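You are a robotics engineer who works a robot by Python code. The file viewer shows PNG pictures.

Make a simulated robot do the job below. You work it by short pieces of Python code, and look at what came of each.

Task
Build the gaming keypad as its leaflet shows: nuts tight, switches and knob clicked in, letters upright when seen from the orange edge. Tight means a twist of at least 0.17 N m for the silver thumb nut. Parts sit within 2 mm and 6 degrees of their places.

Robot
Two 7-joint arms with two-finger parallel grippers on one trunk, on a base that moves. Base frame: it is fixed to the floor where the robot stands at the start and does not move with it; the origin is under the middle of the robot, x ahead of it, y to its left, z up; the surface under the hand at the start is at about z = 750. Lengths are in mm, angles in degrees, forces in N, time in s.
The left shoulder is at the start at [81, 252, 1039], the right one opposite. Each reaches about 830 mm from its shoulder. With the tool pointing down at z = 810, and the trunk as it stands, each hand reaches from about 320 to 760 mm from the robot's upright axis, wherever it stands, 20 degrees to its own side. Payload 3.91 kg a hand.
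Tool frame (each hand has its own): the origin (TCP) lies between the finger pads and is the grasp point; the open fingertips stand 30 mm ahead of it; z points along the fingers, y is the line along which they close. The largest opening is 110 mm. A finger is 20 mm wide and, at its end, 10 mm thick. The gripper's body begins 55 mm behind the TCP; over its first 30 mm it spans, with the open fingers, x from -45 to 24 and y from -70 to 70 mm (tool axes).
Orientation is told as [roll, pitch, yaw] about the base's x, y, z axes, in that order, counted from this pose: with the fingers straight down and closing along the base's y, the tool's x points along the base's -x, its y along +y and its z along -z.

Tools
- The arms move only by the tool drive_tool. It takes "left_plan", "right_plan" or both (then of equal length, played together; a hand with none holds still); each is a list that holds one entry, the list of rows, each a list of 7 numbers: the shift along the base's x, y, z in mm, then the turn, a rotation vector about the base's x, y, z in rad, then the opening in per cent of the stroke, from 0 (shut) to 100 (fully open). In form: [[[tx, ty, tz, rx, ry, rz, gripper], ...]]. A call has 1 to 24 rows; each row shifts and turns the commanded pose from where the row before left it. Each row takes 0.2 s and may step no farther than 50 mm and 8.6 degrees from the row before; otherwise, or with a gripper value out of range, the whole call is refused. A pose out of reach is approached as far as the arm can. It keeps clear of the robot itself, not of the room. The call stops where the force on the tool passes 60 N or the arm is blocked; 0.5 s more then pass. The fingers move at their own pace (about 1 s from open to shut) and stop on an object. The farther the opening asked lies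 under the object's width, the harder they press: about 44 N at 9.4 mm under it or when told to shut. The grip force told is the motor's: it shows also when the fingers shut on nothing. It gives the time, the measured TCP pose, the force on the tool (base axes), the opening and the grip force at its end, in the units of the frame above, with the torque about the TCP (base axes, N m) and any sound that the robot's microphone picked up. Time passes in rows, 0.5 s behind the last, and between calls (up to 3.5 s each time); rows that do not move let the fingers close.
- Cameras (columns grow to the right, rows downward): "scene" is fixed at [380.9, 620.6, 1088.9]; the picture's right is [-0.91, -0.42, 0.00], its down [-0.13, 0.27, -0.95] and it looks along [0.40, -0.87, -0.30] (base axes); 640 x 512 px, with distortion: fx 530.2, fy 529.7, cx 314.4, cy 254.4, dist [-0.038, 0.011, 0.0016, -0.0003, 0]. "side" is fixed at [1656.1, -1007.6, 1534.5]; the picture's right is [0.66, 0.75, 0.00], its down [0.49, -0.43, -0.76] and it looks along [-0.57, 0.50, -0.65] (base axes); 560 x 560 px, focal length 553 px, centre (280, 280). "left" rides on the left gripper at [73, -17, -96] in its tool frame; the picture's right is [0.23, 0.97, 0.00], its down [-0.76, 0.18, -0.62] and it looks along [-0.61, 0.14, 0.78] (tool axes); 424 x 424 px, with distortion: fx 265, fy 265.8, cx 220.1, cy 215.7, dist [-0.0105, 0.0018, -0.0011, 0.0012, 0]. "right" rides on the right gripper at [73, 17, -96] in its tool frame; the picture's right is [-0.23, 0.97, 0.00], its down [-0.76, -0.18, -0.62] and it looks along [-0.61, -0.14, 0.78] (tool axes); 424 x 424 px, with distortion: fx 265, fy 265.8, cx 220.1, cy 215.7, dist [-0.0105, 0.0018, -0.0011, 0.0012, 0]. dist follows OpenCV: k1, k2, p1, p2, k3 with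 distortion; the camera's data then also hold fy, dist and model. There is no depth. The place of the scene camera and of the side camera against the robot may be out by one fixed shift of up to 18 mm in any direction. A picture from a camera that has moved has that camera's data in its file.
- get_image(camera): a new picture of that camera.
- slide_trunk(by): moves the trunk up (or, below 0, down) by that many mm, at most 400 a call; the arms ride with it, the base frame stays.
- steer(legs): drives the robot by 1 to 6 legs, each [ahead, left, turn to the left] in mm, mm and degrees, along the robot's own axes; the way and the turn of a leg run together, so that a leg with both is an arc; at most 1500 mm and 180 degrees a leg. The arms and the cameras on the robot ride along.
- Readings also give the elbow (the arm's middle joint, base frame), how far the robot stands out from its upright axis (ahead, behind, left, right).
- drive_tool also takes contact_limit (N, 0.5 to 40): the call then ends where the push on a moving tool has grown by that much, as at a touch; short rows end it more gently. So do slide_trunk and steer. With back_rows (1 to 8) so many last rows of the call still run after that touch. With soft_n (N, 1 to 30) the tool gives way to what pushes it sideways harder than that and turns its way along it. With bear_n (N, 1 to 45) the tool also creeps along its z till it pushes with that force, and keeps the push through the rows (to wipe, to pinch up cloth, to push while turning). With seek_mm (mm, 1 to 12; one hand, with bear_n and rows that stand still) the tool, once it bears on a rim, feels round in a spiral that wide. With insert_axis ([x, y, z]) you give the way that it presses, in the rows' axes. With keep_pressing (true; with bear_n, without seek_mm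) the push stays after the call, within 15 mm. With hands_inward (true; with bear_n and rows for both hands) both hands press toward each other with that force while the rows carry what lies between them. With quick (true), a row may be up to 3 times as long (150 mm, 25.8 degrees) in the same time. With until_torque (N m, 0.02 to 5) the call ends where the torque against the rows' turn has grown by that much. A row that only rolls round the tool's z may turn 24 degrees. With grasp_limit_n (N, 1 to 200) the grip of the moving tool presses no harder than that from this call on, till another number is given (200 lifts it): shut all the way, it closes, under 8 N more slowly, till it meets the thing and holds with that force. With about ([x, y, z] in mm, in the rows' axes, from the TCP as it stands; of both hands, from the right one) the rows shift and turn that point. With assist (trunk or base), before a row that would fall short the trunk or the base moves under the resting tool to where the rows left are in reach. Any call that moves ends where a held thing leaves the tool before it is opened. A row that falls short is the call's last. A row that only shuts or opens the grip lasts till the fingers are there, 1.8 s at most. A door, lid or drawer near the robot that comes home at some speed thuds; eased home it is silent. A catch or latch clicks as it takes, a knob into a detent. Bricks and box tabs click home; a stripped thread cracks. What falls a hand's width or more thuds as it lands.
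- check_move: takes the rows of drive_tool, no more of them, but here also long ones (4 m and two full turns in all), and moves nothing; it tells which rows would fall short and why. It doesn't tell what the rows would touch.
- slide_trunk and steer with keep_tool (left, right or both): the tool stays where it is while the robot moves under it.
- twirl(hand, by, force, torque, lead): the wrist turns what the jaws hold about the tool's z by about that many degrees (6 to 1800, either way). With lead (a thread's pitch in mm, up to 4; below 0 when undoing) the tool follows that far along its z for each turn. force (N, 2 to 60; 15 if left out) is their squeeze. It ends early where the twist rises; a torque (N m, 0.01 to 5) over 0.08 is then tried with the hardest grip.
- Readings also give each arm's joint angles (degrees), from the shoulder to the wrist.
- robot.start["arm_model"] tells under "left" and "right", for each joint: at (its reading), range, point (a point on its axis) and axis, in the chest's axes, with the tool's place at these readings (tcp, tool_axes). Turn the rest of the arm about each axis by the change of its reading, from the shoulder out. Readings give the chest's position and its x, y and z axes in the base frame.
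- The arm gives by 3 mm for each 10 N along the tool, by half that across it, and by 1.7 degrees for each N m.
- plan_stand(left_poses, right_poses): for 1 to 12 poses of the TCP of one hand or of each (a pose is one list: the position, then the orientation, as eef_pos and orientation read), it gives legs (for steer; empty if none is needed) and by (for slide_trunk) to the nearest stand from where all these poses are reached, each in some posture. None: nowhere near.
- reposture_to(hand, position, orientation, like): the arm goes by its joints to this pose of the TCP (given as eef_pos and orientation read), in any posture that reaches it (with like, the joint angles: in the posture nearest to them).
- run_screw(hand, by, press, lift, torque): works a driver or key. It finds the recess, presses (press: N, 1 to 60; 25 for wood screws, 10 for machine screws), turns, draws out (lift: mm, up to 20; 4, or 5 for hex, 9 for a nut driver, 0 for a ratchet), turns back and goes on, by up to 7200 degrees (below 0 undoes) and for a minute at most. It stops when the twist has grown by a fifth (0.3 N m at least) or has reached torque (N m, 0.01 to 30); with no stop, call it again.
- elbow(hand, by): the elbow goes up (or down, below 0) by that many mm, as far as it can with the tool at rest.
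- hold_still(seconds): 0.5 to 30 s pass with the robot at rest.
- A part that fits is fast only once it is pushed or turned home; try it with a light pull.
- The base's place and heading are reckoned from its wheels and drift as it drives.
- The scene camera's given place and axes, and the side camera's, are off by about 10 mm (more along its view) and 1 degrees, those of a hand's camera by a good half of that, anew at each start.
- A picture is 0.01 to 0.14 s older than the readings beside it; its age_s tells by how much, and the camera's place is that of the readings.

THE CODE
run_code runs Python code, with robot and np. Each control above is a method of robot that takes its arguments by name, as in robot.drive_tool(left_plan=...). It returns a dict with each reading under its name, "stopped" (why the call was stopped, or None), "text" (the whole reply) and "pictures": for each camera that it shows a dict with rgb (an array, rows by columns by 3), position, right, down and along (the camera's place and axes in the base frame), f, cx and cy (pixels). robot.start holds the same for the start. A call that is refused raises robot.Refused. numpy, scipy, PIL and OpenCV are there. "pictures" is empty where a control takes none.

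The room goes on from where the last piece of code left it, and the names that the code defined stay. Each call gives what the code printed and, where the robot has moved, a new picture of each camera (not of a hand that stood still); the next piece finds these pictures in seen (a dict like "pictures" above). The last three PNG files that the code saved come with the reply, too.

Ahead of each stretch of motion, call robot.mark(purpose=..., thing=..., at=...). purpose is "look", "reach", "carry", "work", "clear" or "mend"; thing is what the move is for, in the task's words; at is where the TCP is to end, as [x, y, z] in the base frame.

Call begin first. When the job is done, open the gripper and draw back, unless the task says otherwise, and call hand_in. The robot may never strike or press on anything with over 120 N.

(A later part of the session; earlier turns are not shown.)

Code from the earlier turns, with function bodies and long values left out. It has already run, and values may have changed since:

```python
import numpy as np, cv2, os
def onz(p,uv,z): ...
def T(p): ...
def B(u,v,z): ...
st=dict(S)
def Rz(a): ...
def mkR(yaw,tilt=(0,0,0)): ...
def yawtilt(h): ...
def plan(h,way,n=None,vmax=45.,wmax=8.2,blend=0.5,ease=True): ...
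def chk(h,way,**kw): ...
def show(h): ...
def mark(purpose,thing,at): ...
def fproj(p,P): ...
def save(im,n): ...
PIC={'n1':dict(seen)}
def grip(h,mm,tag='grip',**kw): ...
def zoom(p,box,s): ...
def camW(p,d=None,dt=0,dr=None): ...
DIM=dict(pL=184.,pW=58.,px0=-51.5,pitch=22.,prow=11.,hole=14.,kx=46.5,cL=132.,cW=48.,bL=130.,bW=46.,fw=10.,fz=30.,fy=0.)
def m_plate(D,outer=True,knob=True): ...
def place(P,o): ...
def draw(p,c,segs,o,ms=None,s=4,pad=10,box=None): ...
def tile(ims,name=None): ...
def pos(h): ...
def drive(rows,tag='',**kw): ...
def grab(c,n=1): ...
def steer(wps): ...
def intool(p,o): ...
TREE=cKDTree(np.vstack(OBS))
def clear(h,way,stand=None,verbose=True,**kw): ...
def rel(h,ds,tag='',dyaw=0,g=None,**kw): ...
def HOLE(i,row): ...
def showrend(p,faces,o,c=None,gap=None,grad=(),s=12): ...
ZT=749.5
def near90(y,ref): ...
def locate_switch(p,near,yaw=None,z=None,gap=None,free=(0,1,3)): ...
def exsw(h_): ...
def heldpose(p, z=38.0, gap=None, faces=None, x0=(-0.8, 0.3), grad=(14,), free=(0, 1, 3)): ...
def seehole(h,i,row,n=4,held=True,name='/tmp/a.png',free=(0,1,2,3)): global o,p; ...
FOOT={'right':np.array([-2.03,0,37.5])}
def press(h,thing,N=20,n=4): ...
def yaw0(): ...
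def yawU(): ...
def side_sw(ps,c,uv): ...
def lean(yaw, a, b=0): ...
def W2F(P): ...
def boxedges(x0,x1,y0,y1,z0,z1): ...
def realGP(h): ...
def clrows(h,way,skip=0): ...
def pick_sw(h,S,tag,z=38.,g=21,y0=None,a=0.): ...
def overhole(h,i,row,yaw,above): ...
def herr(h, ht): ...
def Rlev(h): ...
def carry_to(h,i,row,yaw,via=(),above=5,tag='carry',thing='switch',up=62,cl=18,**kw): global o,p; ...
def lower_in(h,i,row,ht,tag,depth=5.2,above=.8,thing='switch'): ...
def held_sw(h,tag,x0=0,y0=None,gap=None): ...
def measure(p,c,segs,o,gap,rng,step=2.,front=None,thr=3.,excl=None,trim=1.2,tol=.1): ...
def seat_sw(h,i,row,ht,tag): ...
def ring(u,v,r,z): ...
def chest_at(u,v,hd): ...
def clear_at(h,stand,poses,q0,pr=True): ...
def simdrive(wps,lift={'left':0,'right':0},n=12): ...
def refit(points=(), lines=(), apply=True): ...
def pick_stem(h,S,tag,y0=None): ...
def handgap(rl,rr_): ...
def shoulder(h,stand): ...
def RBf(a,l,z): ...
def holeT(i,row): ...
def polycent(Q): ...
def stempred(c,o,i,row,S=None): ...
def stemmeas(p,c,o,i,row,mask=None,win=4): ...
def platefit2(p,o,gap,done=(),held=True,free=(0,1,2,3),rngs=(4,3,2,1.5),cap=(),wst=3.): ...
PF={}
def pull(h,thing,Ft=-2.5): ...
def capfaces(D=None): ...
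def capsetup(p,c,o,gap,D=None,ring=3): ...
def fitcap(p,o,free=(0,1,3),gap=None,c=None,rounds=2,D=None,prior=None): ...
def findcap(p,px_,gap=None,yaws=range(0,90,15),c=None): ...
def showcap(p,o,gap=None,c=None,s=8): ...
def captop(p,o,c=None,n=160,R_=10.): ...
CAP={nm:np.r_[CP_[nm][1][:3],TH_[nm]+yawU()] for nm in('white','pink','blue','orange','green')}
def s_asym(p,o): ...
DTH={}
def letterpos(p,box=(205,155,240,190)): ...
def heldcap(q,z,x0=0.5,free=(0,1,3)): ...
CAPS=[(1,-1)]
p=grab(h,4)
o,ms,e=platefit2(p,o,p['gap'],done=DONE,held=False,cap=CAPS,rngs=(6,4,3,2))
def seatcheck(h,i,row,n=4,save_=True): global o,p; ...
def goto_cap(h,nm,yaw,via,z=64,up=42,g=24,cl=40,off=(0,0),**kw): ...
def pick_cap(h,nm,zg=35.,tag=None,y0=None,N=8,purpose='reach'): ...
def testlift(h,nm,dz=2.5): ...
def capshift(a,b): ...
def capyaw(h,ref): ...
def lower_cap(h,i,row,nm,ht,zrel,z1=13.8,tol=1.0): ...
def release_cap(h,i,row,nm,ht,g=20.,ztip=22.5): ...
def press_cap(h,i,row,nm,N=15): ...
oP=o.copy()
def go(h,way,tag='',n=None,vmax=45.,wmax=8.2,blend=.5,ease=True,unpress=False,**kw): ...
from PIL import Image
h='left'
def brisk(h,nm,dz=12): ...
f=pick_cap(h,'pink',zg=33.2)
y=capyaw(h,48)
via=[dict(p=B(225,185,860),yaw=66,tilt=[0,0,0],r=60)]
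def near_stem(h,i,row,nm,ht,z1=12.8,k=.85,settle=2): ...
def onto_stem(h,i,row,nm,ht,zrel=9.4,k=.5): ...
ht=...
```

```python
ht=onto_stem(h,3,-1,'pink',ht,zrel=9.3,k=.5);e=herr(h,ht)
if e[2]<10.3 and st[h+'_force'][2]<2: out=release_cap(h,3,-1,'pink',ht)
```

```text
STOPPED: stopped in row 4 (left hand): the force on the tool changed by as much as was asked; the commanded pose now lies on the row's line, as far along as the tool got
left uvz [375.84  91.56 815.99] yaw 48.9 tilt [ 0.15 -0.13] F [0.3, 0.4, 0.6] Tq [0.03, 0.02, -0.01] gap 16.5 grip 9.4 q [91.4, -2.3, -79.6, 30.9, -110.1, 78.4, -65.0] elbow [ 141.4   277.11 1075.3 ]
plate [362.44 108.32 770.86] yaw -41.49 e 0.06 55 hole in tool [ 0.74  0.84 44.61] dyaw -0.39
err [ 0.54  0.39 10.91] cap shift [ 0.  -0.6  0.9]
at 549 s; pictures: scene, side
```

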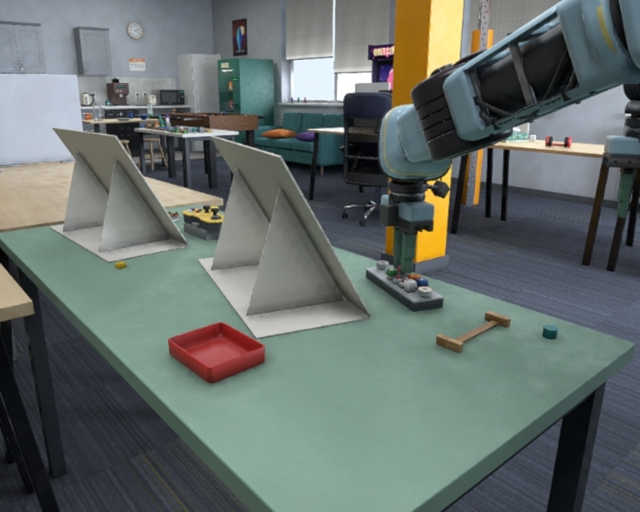

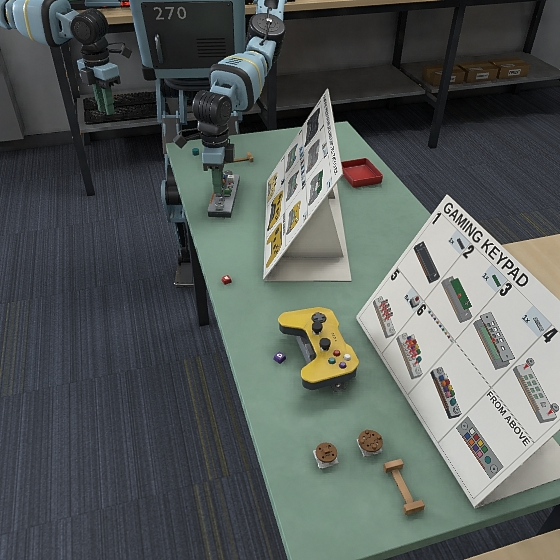

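```python
pa=p;mark('clear','pink keycap',pos(h))
grip(h,20.);show(h)
CAPS.append((3,-1))
out=seatcheck(h,3,-1,save_=False);print(capshift(pa,p).round(2))
tile([zoom(x,(185,125,265,215),7) for x in(pa,p)],'/tmp/a.png')
```

```text
left uvz [376.07  91.76 815.68] yaw 48.9 tilt [ 0.15 -0.13] F [0.3, 0.6, -0.9] Tq [0.0, 0.03, 0.0] gap 19.6 grip 0.1 q [91.4, -2.3, -79.6, 31.0, -110.1, 78.4, -65.0] elbow [ 142.35  282.02 1078.2 ]
plate [362.28 108.25 771.  ] -41.48 cap vs hole [ 0.38  0.35  8.02 -0.49  6.78] stems 0 hole in tool [ 0.73  0.9  44.68]
[ 0.   -3.4   0.99]
at 549 s; pictures: scene, left, side, a.png
```

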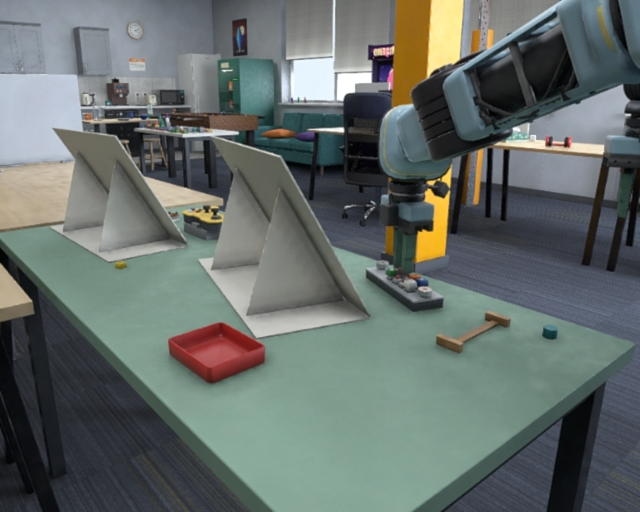

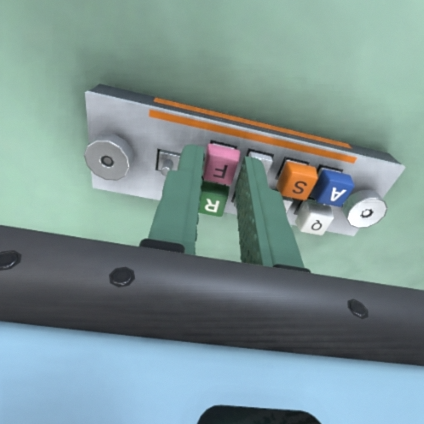

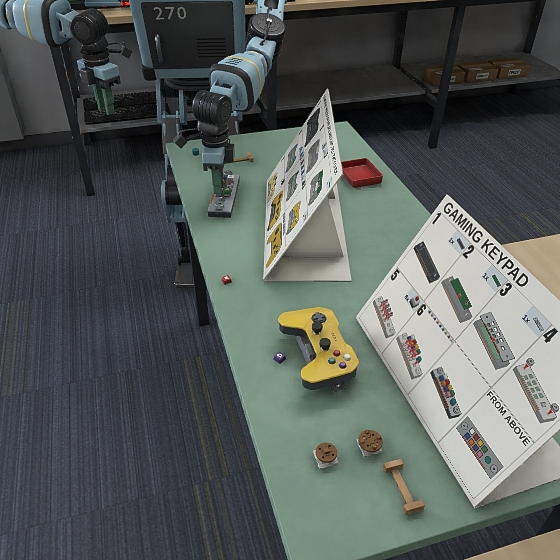

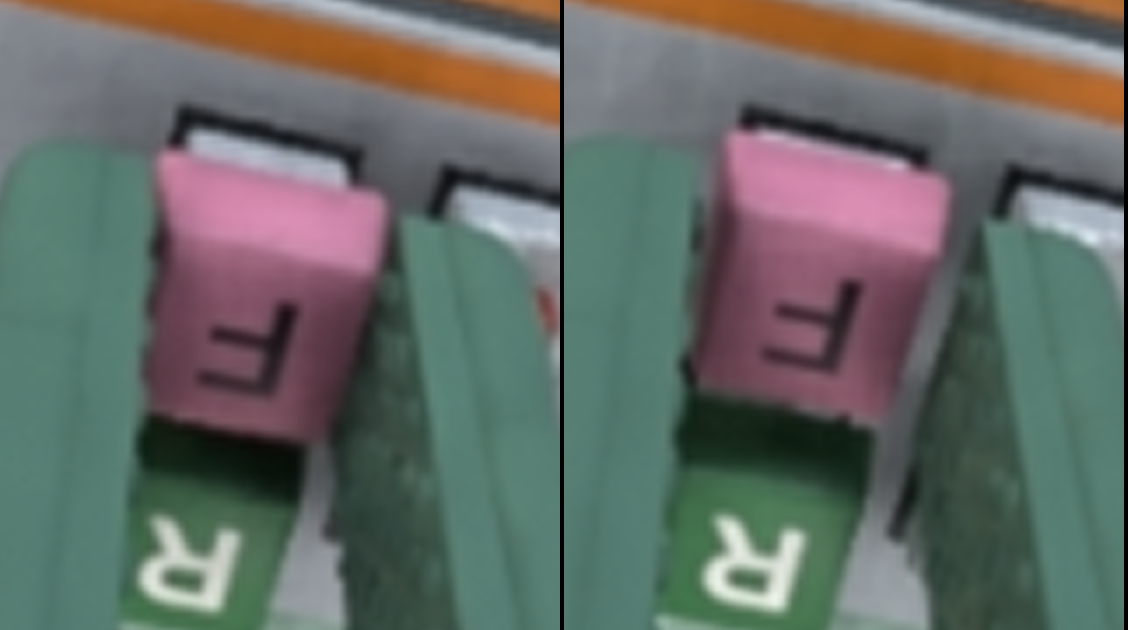

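```python
ht=intool(p,place(HOLE(3,-1),o));dz=21.5-(ht[2]-30)
mark('work','pink keycap',pos(h)+[0,0,dz-3.4])
rel(h,[[0,0,dz*.45],[0,0,dz*.55]],'pink_off');show(h)
out=seatcheck(h,3,-1,save_=False)
assert out[2]<9.5
top=press_cap(h,3,-1,'pink')
save(zoom(p,(70,70,410,260),4),'/tmp/a.png')
```

```text
left uvz [376.17  91.86 822.45] yaw 48.9 tilt [ 0.08 -0.21] F [0.4, 0.1, -0.2] Tq [0.0, -0.02, -0.03] gap 19.6 grip 0.0 q [91.9, -1.7, -79.5, 32.4, -110.0, 79.3, -64.3] elbow [ 144.31  284.1  1079.6 ]
plate [361.84 108.66 770.5 ] -41.5 cap vs hole [ 0.67 -0.58  8.59 -1.93  6.11] stems 0 hole in tool [ 0.73  1.62 52.26]
left uvz [374.64  90.   818.51] yaw 48.9 tilt [ 0.17 -0.41] F [-0.2, 3.8, 17.1] Tq [0.1, 0.04, 0.0] gap 2.1 grip 0.7 q [91.6, -2.4, -79.6, 31.0, -110.1, 78.7, -64.9] elbow [ 142.29  279.73 1078.6 ]
plate [362.18 107.95 769.82] yaw -41.46 e 0.06 64 hole in tool [ 0.08  0.44 48.45] dyaw -0.36
cap top above plate 18.45 snap False
at 552 s; pictures: scene, left, side, a.png
```

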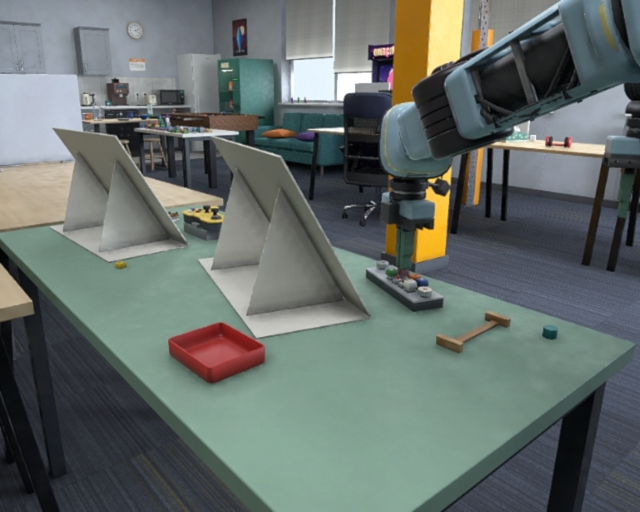

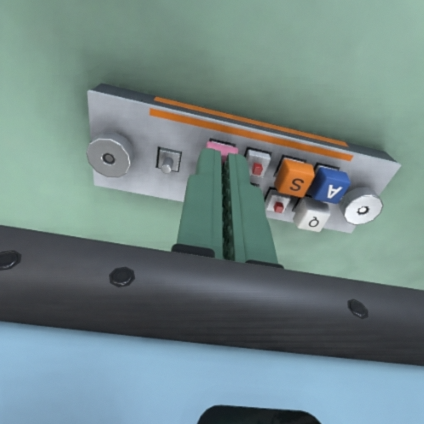

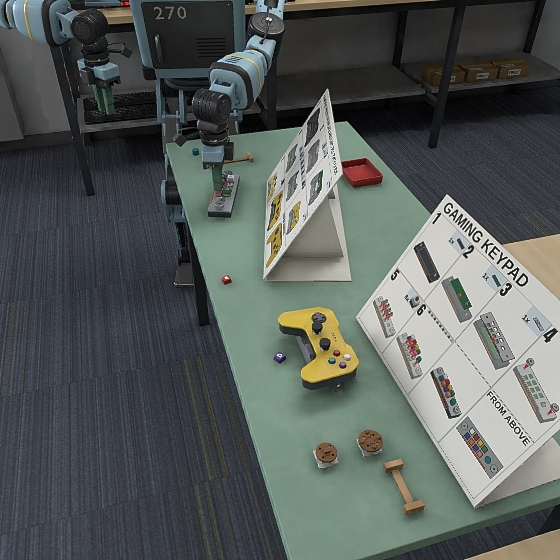

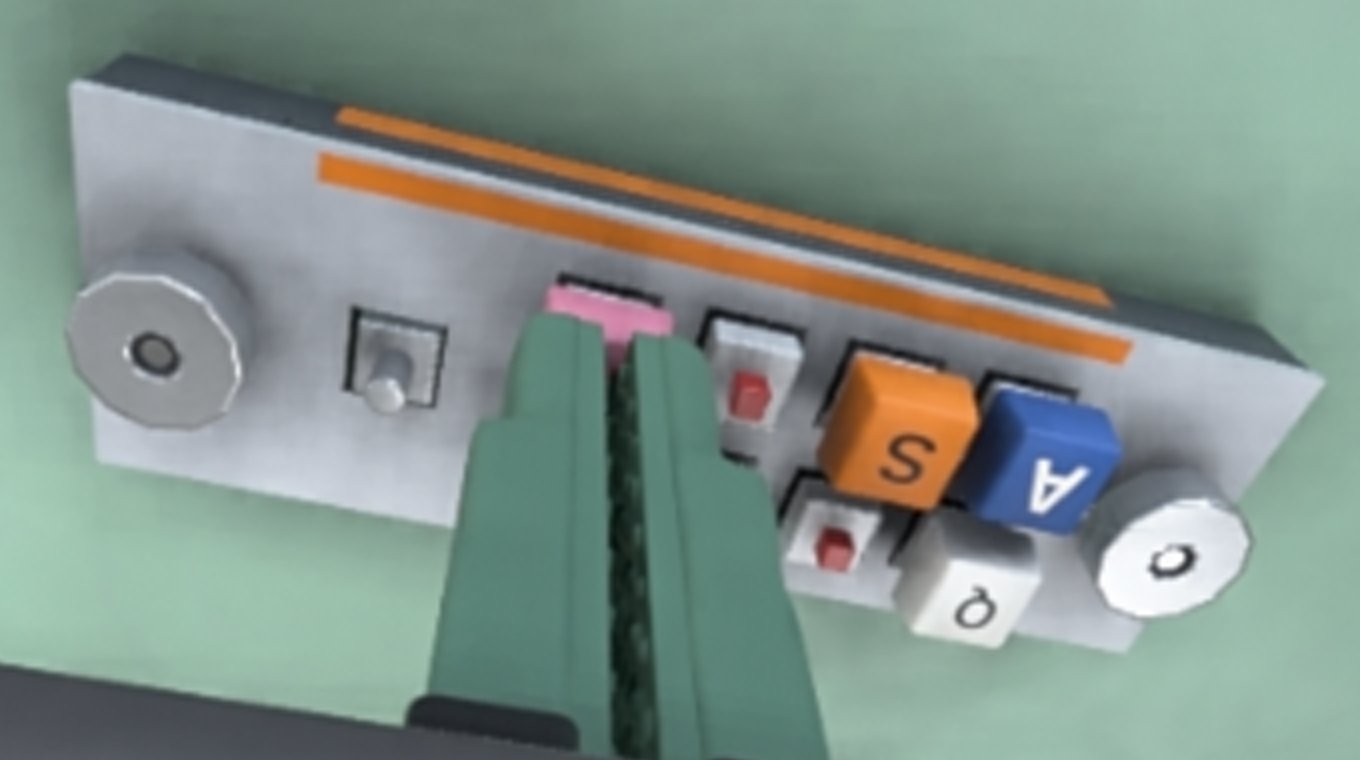

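```python
oP[:]=o
pp=grab(h,10)
ims=[captop(pp,[*place(HOLE(i,r_)+[0,0,8.2],o),o[3]],n=300,R_=9) for i,r_ in((0,-1),(1,-1),(0,1))]
q=PIC['orange_open'];Cq,e=fitcap(q,CAP['orange'],gap=q['gap'])
ims.append(captop(q,Cq,n=300,R_=9))
from PIL import ImageFont,ImageDraw
import glob,os
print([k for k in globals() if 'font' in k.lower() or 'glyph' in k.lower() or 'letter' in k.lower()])
try:
    import matplotlib;print(glob.glob(os.path.dirname(matplotlib.__file__)+'/mpl-data/fonts/ttf/DejaVuSans*.ttf'))
except Exception as ex: print(ex)
f=ImageFont.load_default(size=190);im=Image.new('RGB',(300,300),(200,120,30));ImageDraw.Draw(im).text((150,150),'S',font=f,fill=(30,20,20),anchor='mm');ims.append(np.array(im))
save(np.hstack(ims),'/tmp/a.png')
```

```text
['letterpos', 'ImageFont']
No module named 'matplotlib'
at 552 s; pictures: a.png
```

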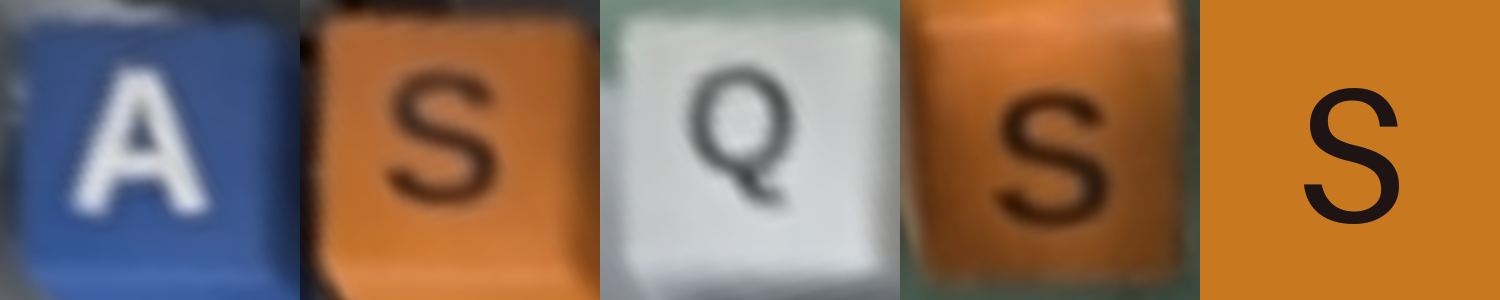

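```python
X=TREE.data;m=(X[:,0]>860)&(X[:,0]<880)&(X[:,1]>250)&(X[:,1]<470);Y=X[m];print(Y[np.argsort(-Y[:,2])][:3].round(),Y[np.argsort(Y[:,2])][:2].round())
print([k for k in PIC if 'yel' in k or k.startswith('L') or 'look' in k], len(PIC), list(PIC)[:80])
```

```text
[[ 870.  416. 1010.]
 [ 870.  410. 1000.]
 [ 870.  404.  989.]] [[875. 267. 750.]
 [875. 273. 760.]]
['L0_l', 'L0_r', 'L1_l', 'L1_r'] 110 ['n1', 'base_pre', 'base_at', 'base_grip', 'r1', 'base_rel', 'pcb_view', 'l_wait', 'pcb_pre', 'n1right', 'n1left', 'p0left', 'p0right', 'pcb_pre2', 'pcb_at', 'pcb_at2', 'pcb_held', 'pcb_over', 'l_plate', 'pcb_low', 'pcb_low_l', 'plate_at', 'r_wait', 'plate_over', 'plate_low', 'plate_on', 'plate_rel', 'nut1_pre', 'nut1_at', 'nut1_grip', 'nut1_over', 'nut1_touch', 'nut1_a', 'nut1_b', 'nut1_c', 'nut1_d', 'nut1_e', 'nut2_pre', 'nut2_at', 'nut2_over', 'nut2_b', 's2_pre', 's3_pre', 's2_at', 's2_over', 's2_seated', 's3_open', 's3_held', 's3_over', 's4_pre', 's4_held', 's4_over', 'side_s4', 'scene_s4', 's5_mouth', 's5_pre', 's5_held', 's5_over', 's6_pre', 's6_open', 's6_held', 's6_over', 'five', 'L0_l', 'L0_r', 'L1_l', 'L1_r', 's7_pre', 's7_open', 's7_held', 's8_pre', 's8_open', 's8_held', 'N0_l', 'N0_r', 'N1_l', 'N1_r', 's7_over', 'N2_l', 's8_over']
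at 552 s; pictures: none, as the robot has not moved
```

```python
yU=yawU();Yc=B(824,444,ZT)
for stand in ((432,858,-46.5),(440,875,-42),(420,870,-38)):
  for a in (0,-8,-13):
    yw=19.1+yU;R=mkR(yw,lean(yw,a));P=Yc-R@[0,0,33]
    poses=[(P+[0,0,z]+Rz(yU)@[-z*.3,z*.4,0],R) for z in(150,100,60,30,0)]
    print(a,end=' ');clear_at('left',(stand[0],stand[1],stand[2]+yU),poses,[80,20,-70,70,-110,80,-60])
hd=st['robot x, y, heading'][2]
w=[dict(d=[0,0,45],r=35),dict(p=B(200,170,930),yaw=42,g=24,r=70),dict(p=RBf(380,230,960),yaw=hd+65.6)]
clear(h,w);print(chk(h,w),T(RBf(380,230,960)))
```

```text
0 left (432, 858, np.float64(-68.35713468585129)) {'upper': 279, 'elbow': 270, 'fore': 29, 'wrist': 11, 'body': 41} err 0.0 q [85, -5, -80, 42, -117, 79, -68] elbow [ 814.  743. 1046.]
-8 left (432, 858, np.float64(-68.35713468585129)) {'upper': 271, 'elbow': 262, 'fore': 40, 'wrist': 31, 'body': 43} err 0.0 q [86, -8, -84, 40, -121, 81, -64] elbow [ 798.  732. 1050.]
-13 left (432, 858, np.float64(-68.35713468585129)) {'upper': 267, 'elbow': 258, 'fore': 51, 'wrist': 47, 'body': 47} err 0.0 q [86, -11, -86, 38, -124, 82, -62] elbow [ 785.  724. 1052.]
0 left (440, 875, np.float64(-63.857134685851285)) {'upper': 292, 'elbow': 283, 'fore': 39, 'wrist': 16, 'body': 41} err 6.6 q [89, -21, -90, 17, -105, 71, -79] elbow [ 754.  737. 1073.]
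-8 left (440, 875, np.float64(-63.857134685851285)) {'upper': 293, 'elbow': 284, 'fore': 53, 'wrist': 38, 'body': 43} err 10.3 q [88, -21, -90, 22, -115, 74, -71] elbow [ 753.  738. 1069.]
-13 left (440, 875, np.float64(-63.857134685851285)) {'upper': 292, 'elbow': 283, 'fore': 63, 'wrist': 53, 'body': 47} err 14.1 q [87, -21, -90, 25, -121, 76, -67] elbow [ 752.  739. 1065.]
0 left (420, 870, np.float64(-59.857134685851285)) {'upper': 310, 'elbow': 301, 'fore': 49, 'wrist': 21, 'body': 41} err 20.4 q [89, -21, -90, 20, -105, 69, -80] elbow [ 743.  754. 1073.]
-8 left (420, 870, np.float64(-59.857134685851285)) {'upper': 310, 'elbow': 301, 'fore': 63, 'wrist': 43, 'body': 43} err 23.5 q [88, -21, -90, 25, -115, 72, -73] elbow [ 741.  755. 1068.]
-13 left (420, 870, np.float64(-59.857134685851285)) {'upper': 311, 'elbow': 302, 'fore': 74, 'wrist': 54, 'body': 47} err 26.9 q [87, -21, -90, 28, -121, 74, -69] elbow [ 740.  756. 1065.]
left clearance {'upper': (155, 2), 'elbow': (146, 2), 'fore': (123, 2), 'wrist': (159, 0), 'body': (135, 0), 'fing': (126, 0)} of 10 ik err 0.0 q [91.0, 55.0, -74.0, 128.0, -100.0, 97.0, -43.0] elbow [  90.  591. 1119.]
every row is in reach [161.51 293.43 960.  ]
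at 552 s; pictures: scene, side
```

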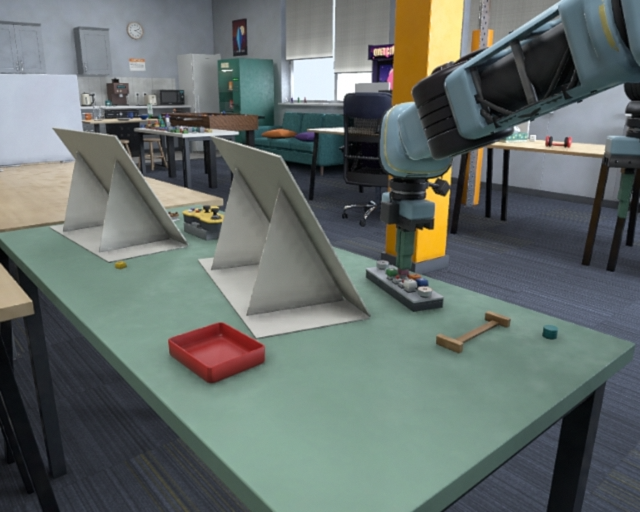

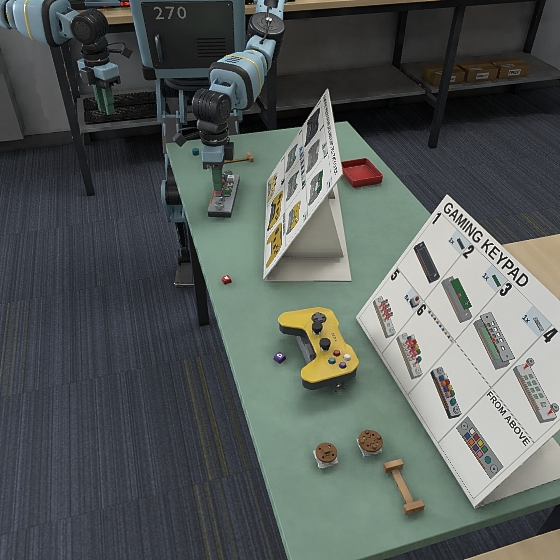

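```python
wr=[dict(p=RBf(390,-230,1085))]
print(chk('right',wr))
wl=[dict(d=[0,0,45],r=35),dict(p=B(200,170,930),yaw=42,g=24,r=70),dict(p=RBf(380,230,960),yaw=hd+65.6)]
n=len(plan('left',wl));rl=plan('left',wl,n);rr=plan('right',wr,n);print(handgap(rl,rr))
dz=max(st['left_force'][2],0)/2.1;rl[0][2]+=float(dz*.7);rl[1][2]+=float(dz*.3)
mark('clear','pink keycap',RBf(380,230,960))
drive({'left':rl,'right':rr},'travel');show('left');show('right')
yU=yawU()
WP=[(-345,260,-6+yU),(-325,740,-24+yU),(40,965,-44+yU)]
simdrive(WP);simdrive(WP+[(428,864,-51+yU)])
```

```text
every row is in reach
[235, 222, 201, 188, 184, 195, 218, 247, 271, 284]
left uvz [162.63 292.96 961.44] yaw 33.1 tilt [ 0.28 -0.06] F [-0.5, -0.7, 0.2] Tq [0.02, 0.02, -0.02] gap 23.4 grip 0.1 q [90.8, 54.3, -73.8, 127.9, -99.6, 96.9, -43.1] elbow [  89.94  590.48 1121.4 ]
right uvz [  84.34 -161.23 1084.42] yaw -77.1 tilt [-0.05 -0.22] F [0.2, -1.0, 1.0] Tq [0.03, 0.0, -0.01] gap 23.7 grip 0.0 q [117.3, 55.4, -80.4, 124.6, -78.9, 99.8, -65.0] elbow [ -92.09 -408.61 1217.1 ]
leg -107 107 5 min table dist 262
leg -105 471 -18 min table dist 345
leg 178 393 -20 min table dist 311
{'desk': 695, 'left arm': 191, 'left hand': 149, 'right arm': 298, 'right hand': 221}
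leg -107 107 5 min table dist 262
leg -105 471 -18 min table dist 345
leg 178 393 -20 min table dist 311
leg 337 218 -7 min table dist 267
{'desk': 307, 'left arm': 191, 'left hand': 149, 'right arm': 170, 'right hand': 67}
at 555 s; pictures: scene, right, left, side
```

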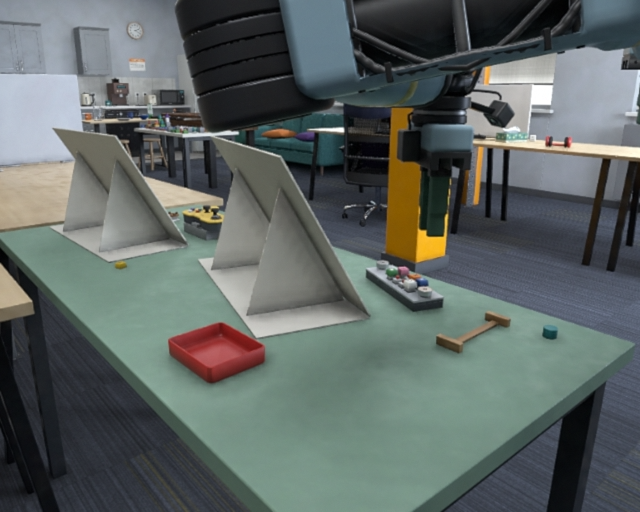

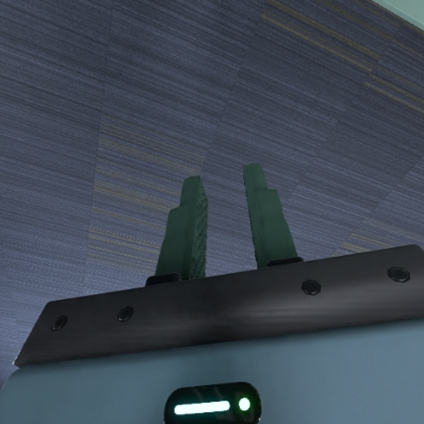

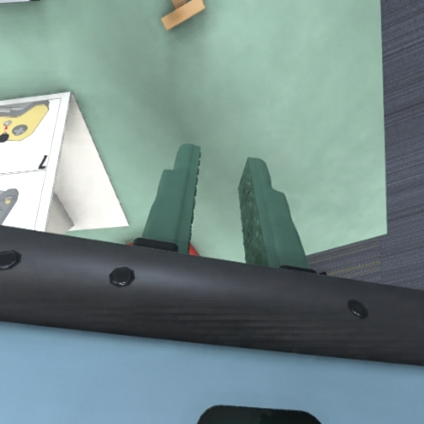

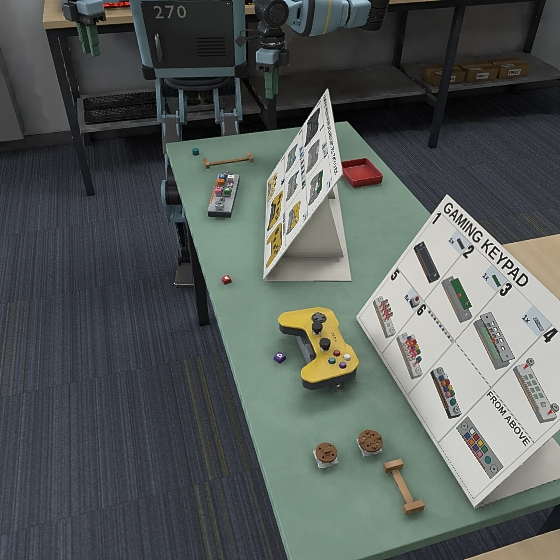

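```python
x,y_,a=st['robot x, y, heading']
mark('reach','yellow keycap',B(824,444,ZT+33))
r=steer(WP)
pl,pr=grab('left',4),grab('right',4);PIC['L2_l'],PIC['L2_r']=pl,pr
def lm(q,name):
    c=camW(q);im=cv2.resize(q['rgb'],None,fx=2,fy=2,interpolation=cv2.INTER_CUBIC)
    for P_ in ([(0,0),(0,597),(1322,597),(1322,0)],[(309,237),(365,417),(765,300),(710,118)],[(288,454),(394,454),(394,541),(288,541)]):
        for a_,b_ in zip(P_,P_[1:]+P_[:1]):
            X=np.array([B(*(np.array(a_)*(1-s)+np.array(b_)*s),ZT) for s in np.linspace(0,1,60)])
            ok=((X-c['position'])@c['along'])>.55*np.linalg.norm(X-c['position'],axis=1)
            for u in fproj(c,X[ok]) if ok.any() else []: cv2.circle(im,(int(u[0]*2+.5),int(u[1]*2+.5)),1,(255,255,0),-1)
    return im
save(np.hstack([lm(pl,'l')[:620],lm(pr,'r')[:620]]),'/tmp/a.png')
```

```text
None
robot uv [ 35.74 989.38] heading -64.2 chest [670.7, 652.9, 1194.9] out [446.0, 280.0, 575.0, 577.0]
at 565 s; pictures: scene, right, left, side, a.png
```

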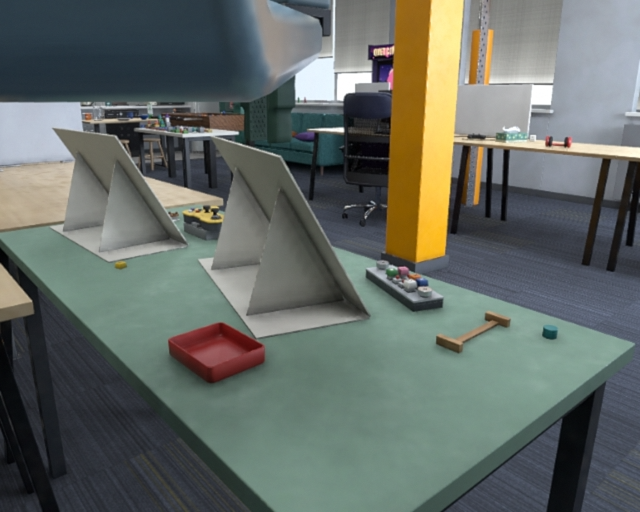

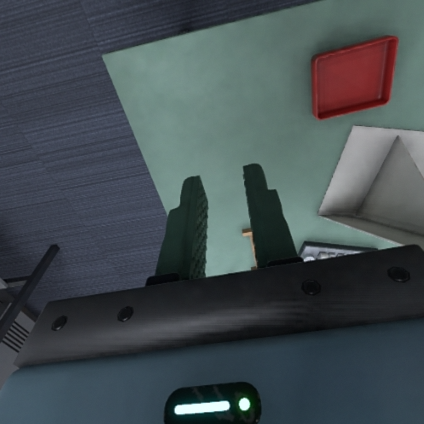

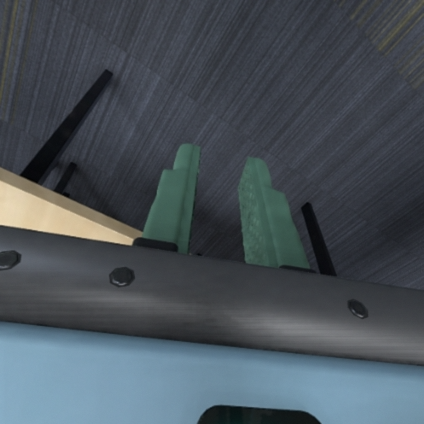

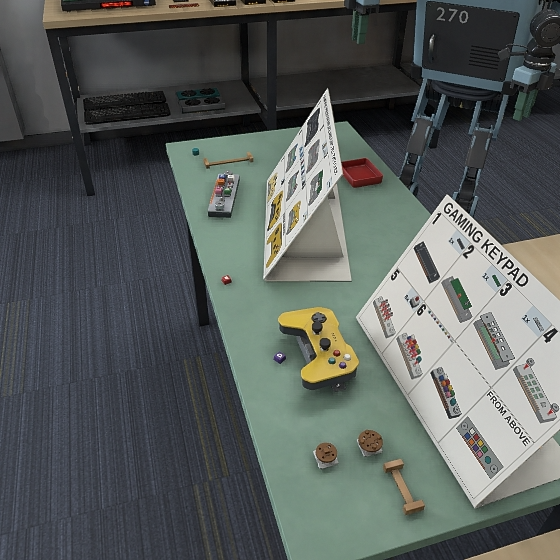

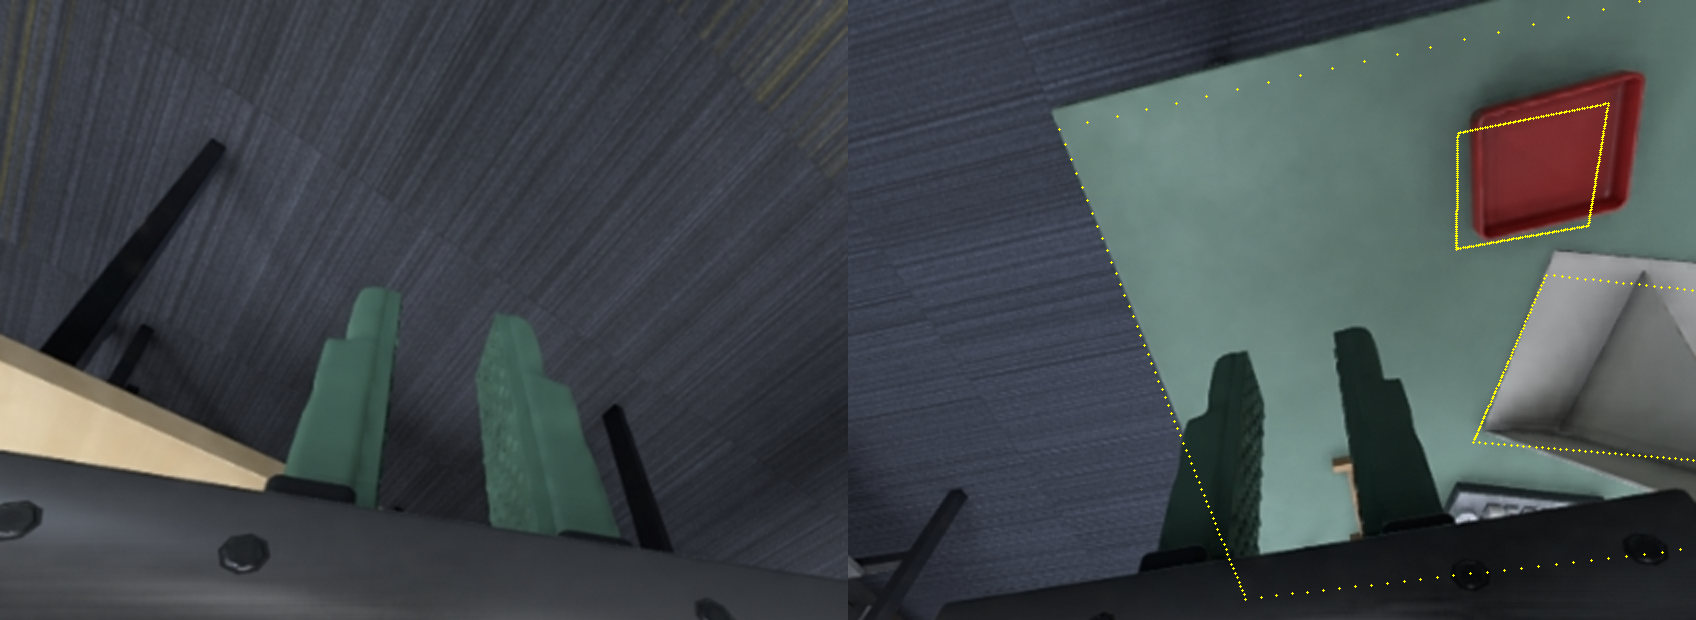

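```python
c=camW(pr);pz=lambda x,y:onz(c,((x-848)/2-.25,y/2-.25),ZT)
cn=pz(1052,110);e1=pz(1490,1);e2=pz(1184,430);f1=pz(1554,251);f2=pz(1481,428)
for n_,v in(('corner',cn),('edge v',e1),('edge u',e2),('foot back',f1),('foot front',f2)):print(n_,T(v))
refit(points=[((0,597),cn,1),((365,417),f1,.5),((309,237),f2,.3)],lines=[(1,597,e1,1),(0,0,e2,.7)])
yU=yawU();print(yU)
for stand in ((432,858,-46.5),(425,866,-50),(420,868,-53)):
    simdrive([(stand[0],stand[1],stand[2]+yU)])
    yw=19.1+yU;R=mkR(yw,lean(yw,-12));P=B(824,444,ZT)-R@[0,0,33]
    clear_at('left',(stand[0],stand[1],stand[2]+yU),[(P+[0,0,z]+Rz(yU)@[-z*.3,z*.4,0],R) for z in(150,100,60,30,0)],[80,20,-70,70,-110,80,-60])
```

```text
corner [  0.18 609.45 749.5 ]
edge v [307.32 614.77 749.5 ]
edge u [  5.96 310.62 749.5 ]
foot back [368.82 437.58 749.5 ]
foot front [316.39 255.56 749.5 ]
frame [ 273.2 -218.1] -20.76 res [-0.1  0.1  0.1  0.6  0.1  0.1 -0.4 -0. ]
robot uv [ 42.74 976.29] heading -64.2 chest [670.7, 652.9, 1194.9] out [446.0, 280.0, 575.0, 577.0]
-20.761210246668362
leg 359 191 -3 min table dist 261
{'desk': 303, 'left arm': 285, 'left hand': 253, 'right arm': 162, 'right hand': 73}
left (432, 858, np.float64(-67.26121024666836)) {'upper': 268, 'elbow': 259, 'fore': 49, 'wrist': 44, 'body': 46} err 0.0 q [86, -9, -86, 39, -123, 82, -62] elbow [ 789.  725. 1052.]
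leg 343 203 -7 min table dist 269
{'desk': 310, 'left arm': 270, 'left hand': 238, 'right arm': 168, 'right hand': 68}
left (425, 866, np.float64(-70.76121024666836)) {'upper': 265, 'elbow': 256, 'fore': 48, 'wrist': 44, 'body': 46} err 0.0 q [86, -4, -85, 43, -123, 82, -60] elbow [ 798.  726. 1050.]
leg 332 209 -10 min table dist 271
{'desk': 315, 'left arm': 254, 'left hand': 222, 'right arm': 175, 'right hand': 61}
left (420, 868, np.float64(-73.76121024666836)) {'upper': 262, 'elbow': 253, 'fore': 46, 'wrist': 44, 'body': 46} err 0.0 q [86, 1, -84, 48, -123, 84, -58] elbow [ 812.  725. 1047.]
at 565 s; pictures: none, as the robot has not moved
```

```python
r=steer([(423,866,-51+yU)])
pl,pr=grab('left',4),grab('right',4);PIC['L3_l'],PIC['L3_r']=pl,pr
save(np.hstack([lm(pl,'l')[:620],lm(pr,'r')[:620]]),'/tmp/a.png');show('left');show('right')
```

```text
None
robot uv [426.47 859.75] heading -71.2 chest [985.6, 409.0, 1196.3] out [446.0, 280.0, 576.0, 576.0]
left uvz [842.13 711.21 960.19] yaw -5.7 tilt [ 0.19 -0.12] F [0.8, 0.0, -0.5] Tq [0.0, 0.01, -0.02] gap 23.4 grip 0.1 q [90.8, 54.2, -73.8, 127.8, -99.6, 96.9, -43.0] elbow [ 979.78  983.94 1119.4 ]
right uvz [ 492.02  411.55 1085.77] yaw -115.8 tilt [-0.18 -0.14] F [0.4, -0.7, -0.2] Tq [0.02, 0.04, 0.04] gap 23.7 grip 0.0 q [117.3, 55.4, -80.4, 124.6, -78.9, 99.8, -65.1] elbow [ 197.23  340.26 1216.7 ]
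at 567 s; pictures: scene, right, left, side, a.png
```

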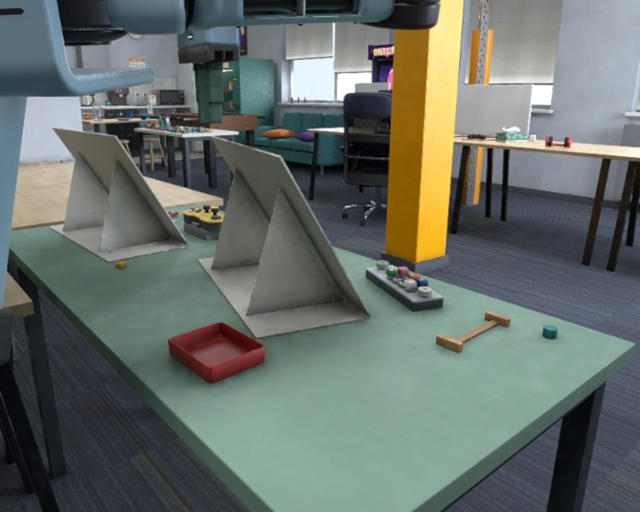

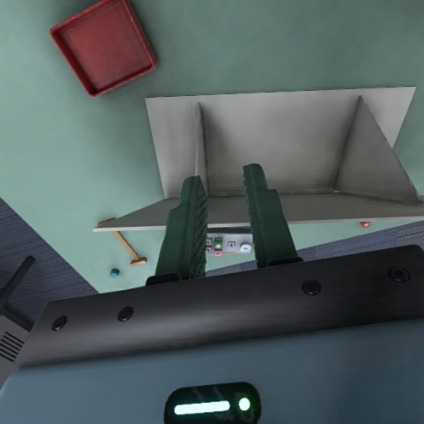

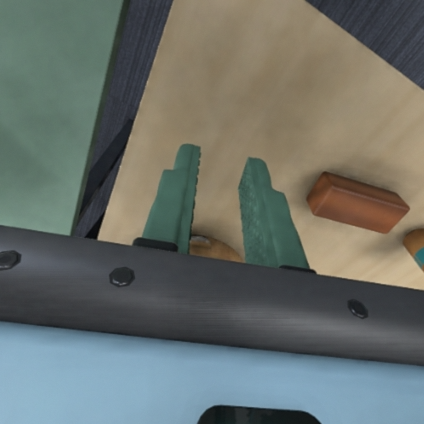

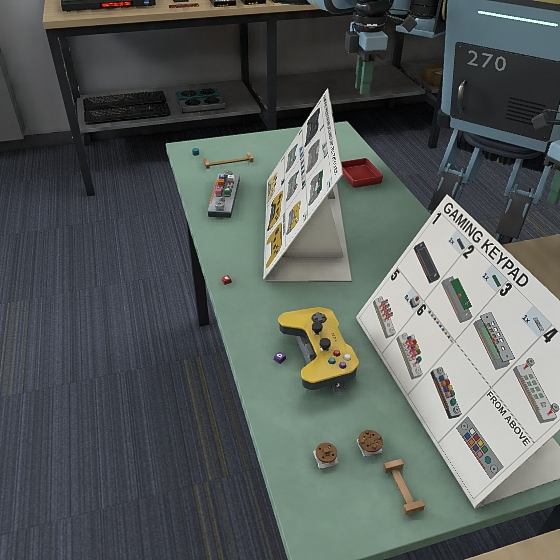

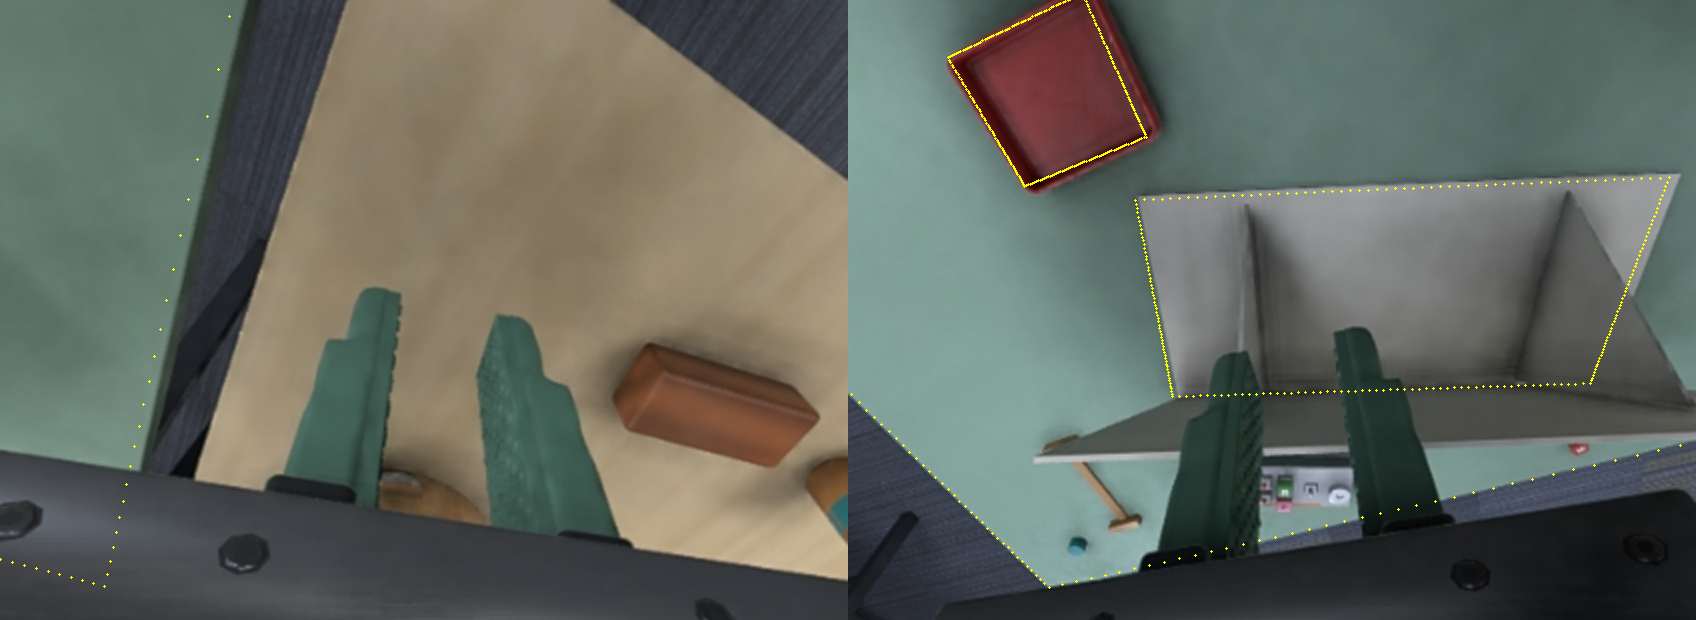

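```python
c=camW(pr);cl_=camW(pl);pzl=lambda x,y:onz(cl_,(x/2-.25,y/2-.25),ZT)
f1=pz(1137,197);f3=pz(1680,174);e1=pzl(243,5);e2=pzl(141,462);cn=pz(1048,586)
for v in(f1,f3,e1,e2,cn):print(T(v))
refit(points=[((365,417),f1,1),((765,300),f3,.5),((0,0),cn,.2)],lines=[(1,597,e1,.7),(1,597,e2,.7)])
yU=yawU();h='left';GP=realGP(h)
CAP['yellow']=np.r_[B(824,444,ZT),199.1+yU]
yw=19.1+yU;R=mkR(yw,lean(yw,-12));P=B(824,444,ZT)-R@[0,0,33]
Q=P+Rz(yU)@[-22,12,0]+[0,0,55]
w=[dict(p=B(775,560,915),yaw=yw,tilt=lean(yw,-10),r=50),dict(p=Q+Rz(yU)@[-8,15,0]+[0,0,20],tilt=lean(yw,-12),r=20),dict(p=Q)]
b=clear(h,w);t=chk(h,w);print(t,T(Q))
assert min(v[0] for v in b.values())>45 and 'every row' in t
mark('reach','yellow keycap',P);go(h,w,'yellow_pre');show(h)
q=grab(h,6);PIC['yellow_pre']=q
save(cv2.resize(q['rgb'],None,fx=2.5,fy=2.5,interpolation=cv2.INTER_CUBIC),'/tmp/a.png');print(fproj(camW(q),B(824,444,ZT+5)))
```

```text
[367.26 418.84 749.5 ]
[772.59 300.23 749.5 ]
[822.04 601.26 749.5 ]
[1134.4   603.56  749.5 ]
[  1.04   4.35 749.5 ]
frame [ 278.  -220.2] -20.46 res [-0.8  0.2  1.9 -1.8 -0.8  0.9  0.1  0.6]
robot uv [425.7  857.76] heading -71.2 chest [985.6, 409.0, 1196.3] out [446.0, 280.0, 576.0, 576.0]
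left clearance {'upper': (270, 8), 'elbow': (261, 8), 'fore': (62, 8), 'wrist': (59, 8), 'body': (54, 8), 'fing': (93, 8)} of 9 ik err 0.0 q [91.0, 4.0, -88.0, 64.0, -118.0, 90.0, -49.0] elbow [ 842.  733. 1075.]
every row is in reach [795.52 453.75 836.78]
left uvz [794.85 452.61 837.4 ] yaw -1.2 tilt [ -0.35 -11.9 ] F [-1.2, -0.3, -0.3] Tq [0.0, 0.01, 0.0] gap 23.4 grip 0.0 q [90.8, 3.6, -87.3, 63.5, -118.0, 90.2, -48.7] elbow [ 841.89  730.96 1073.1 ]
[[192.52 132.97]]
at 570 s; pictures: scene, left, side, a.png
```

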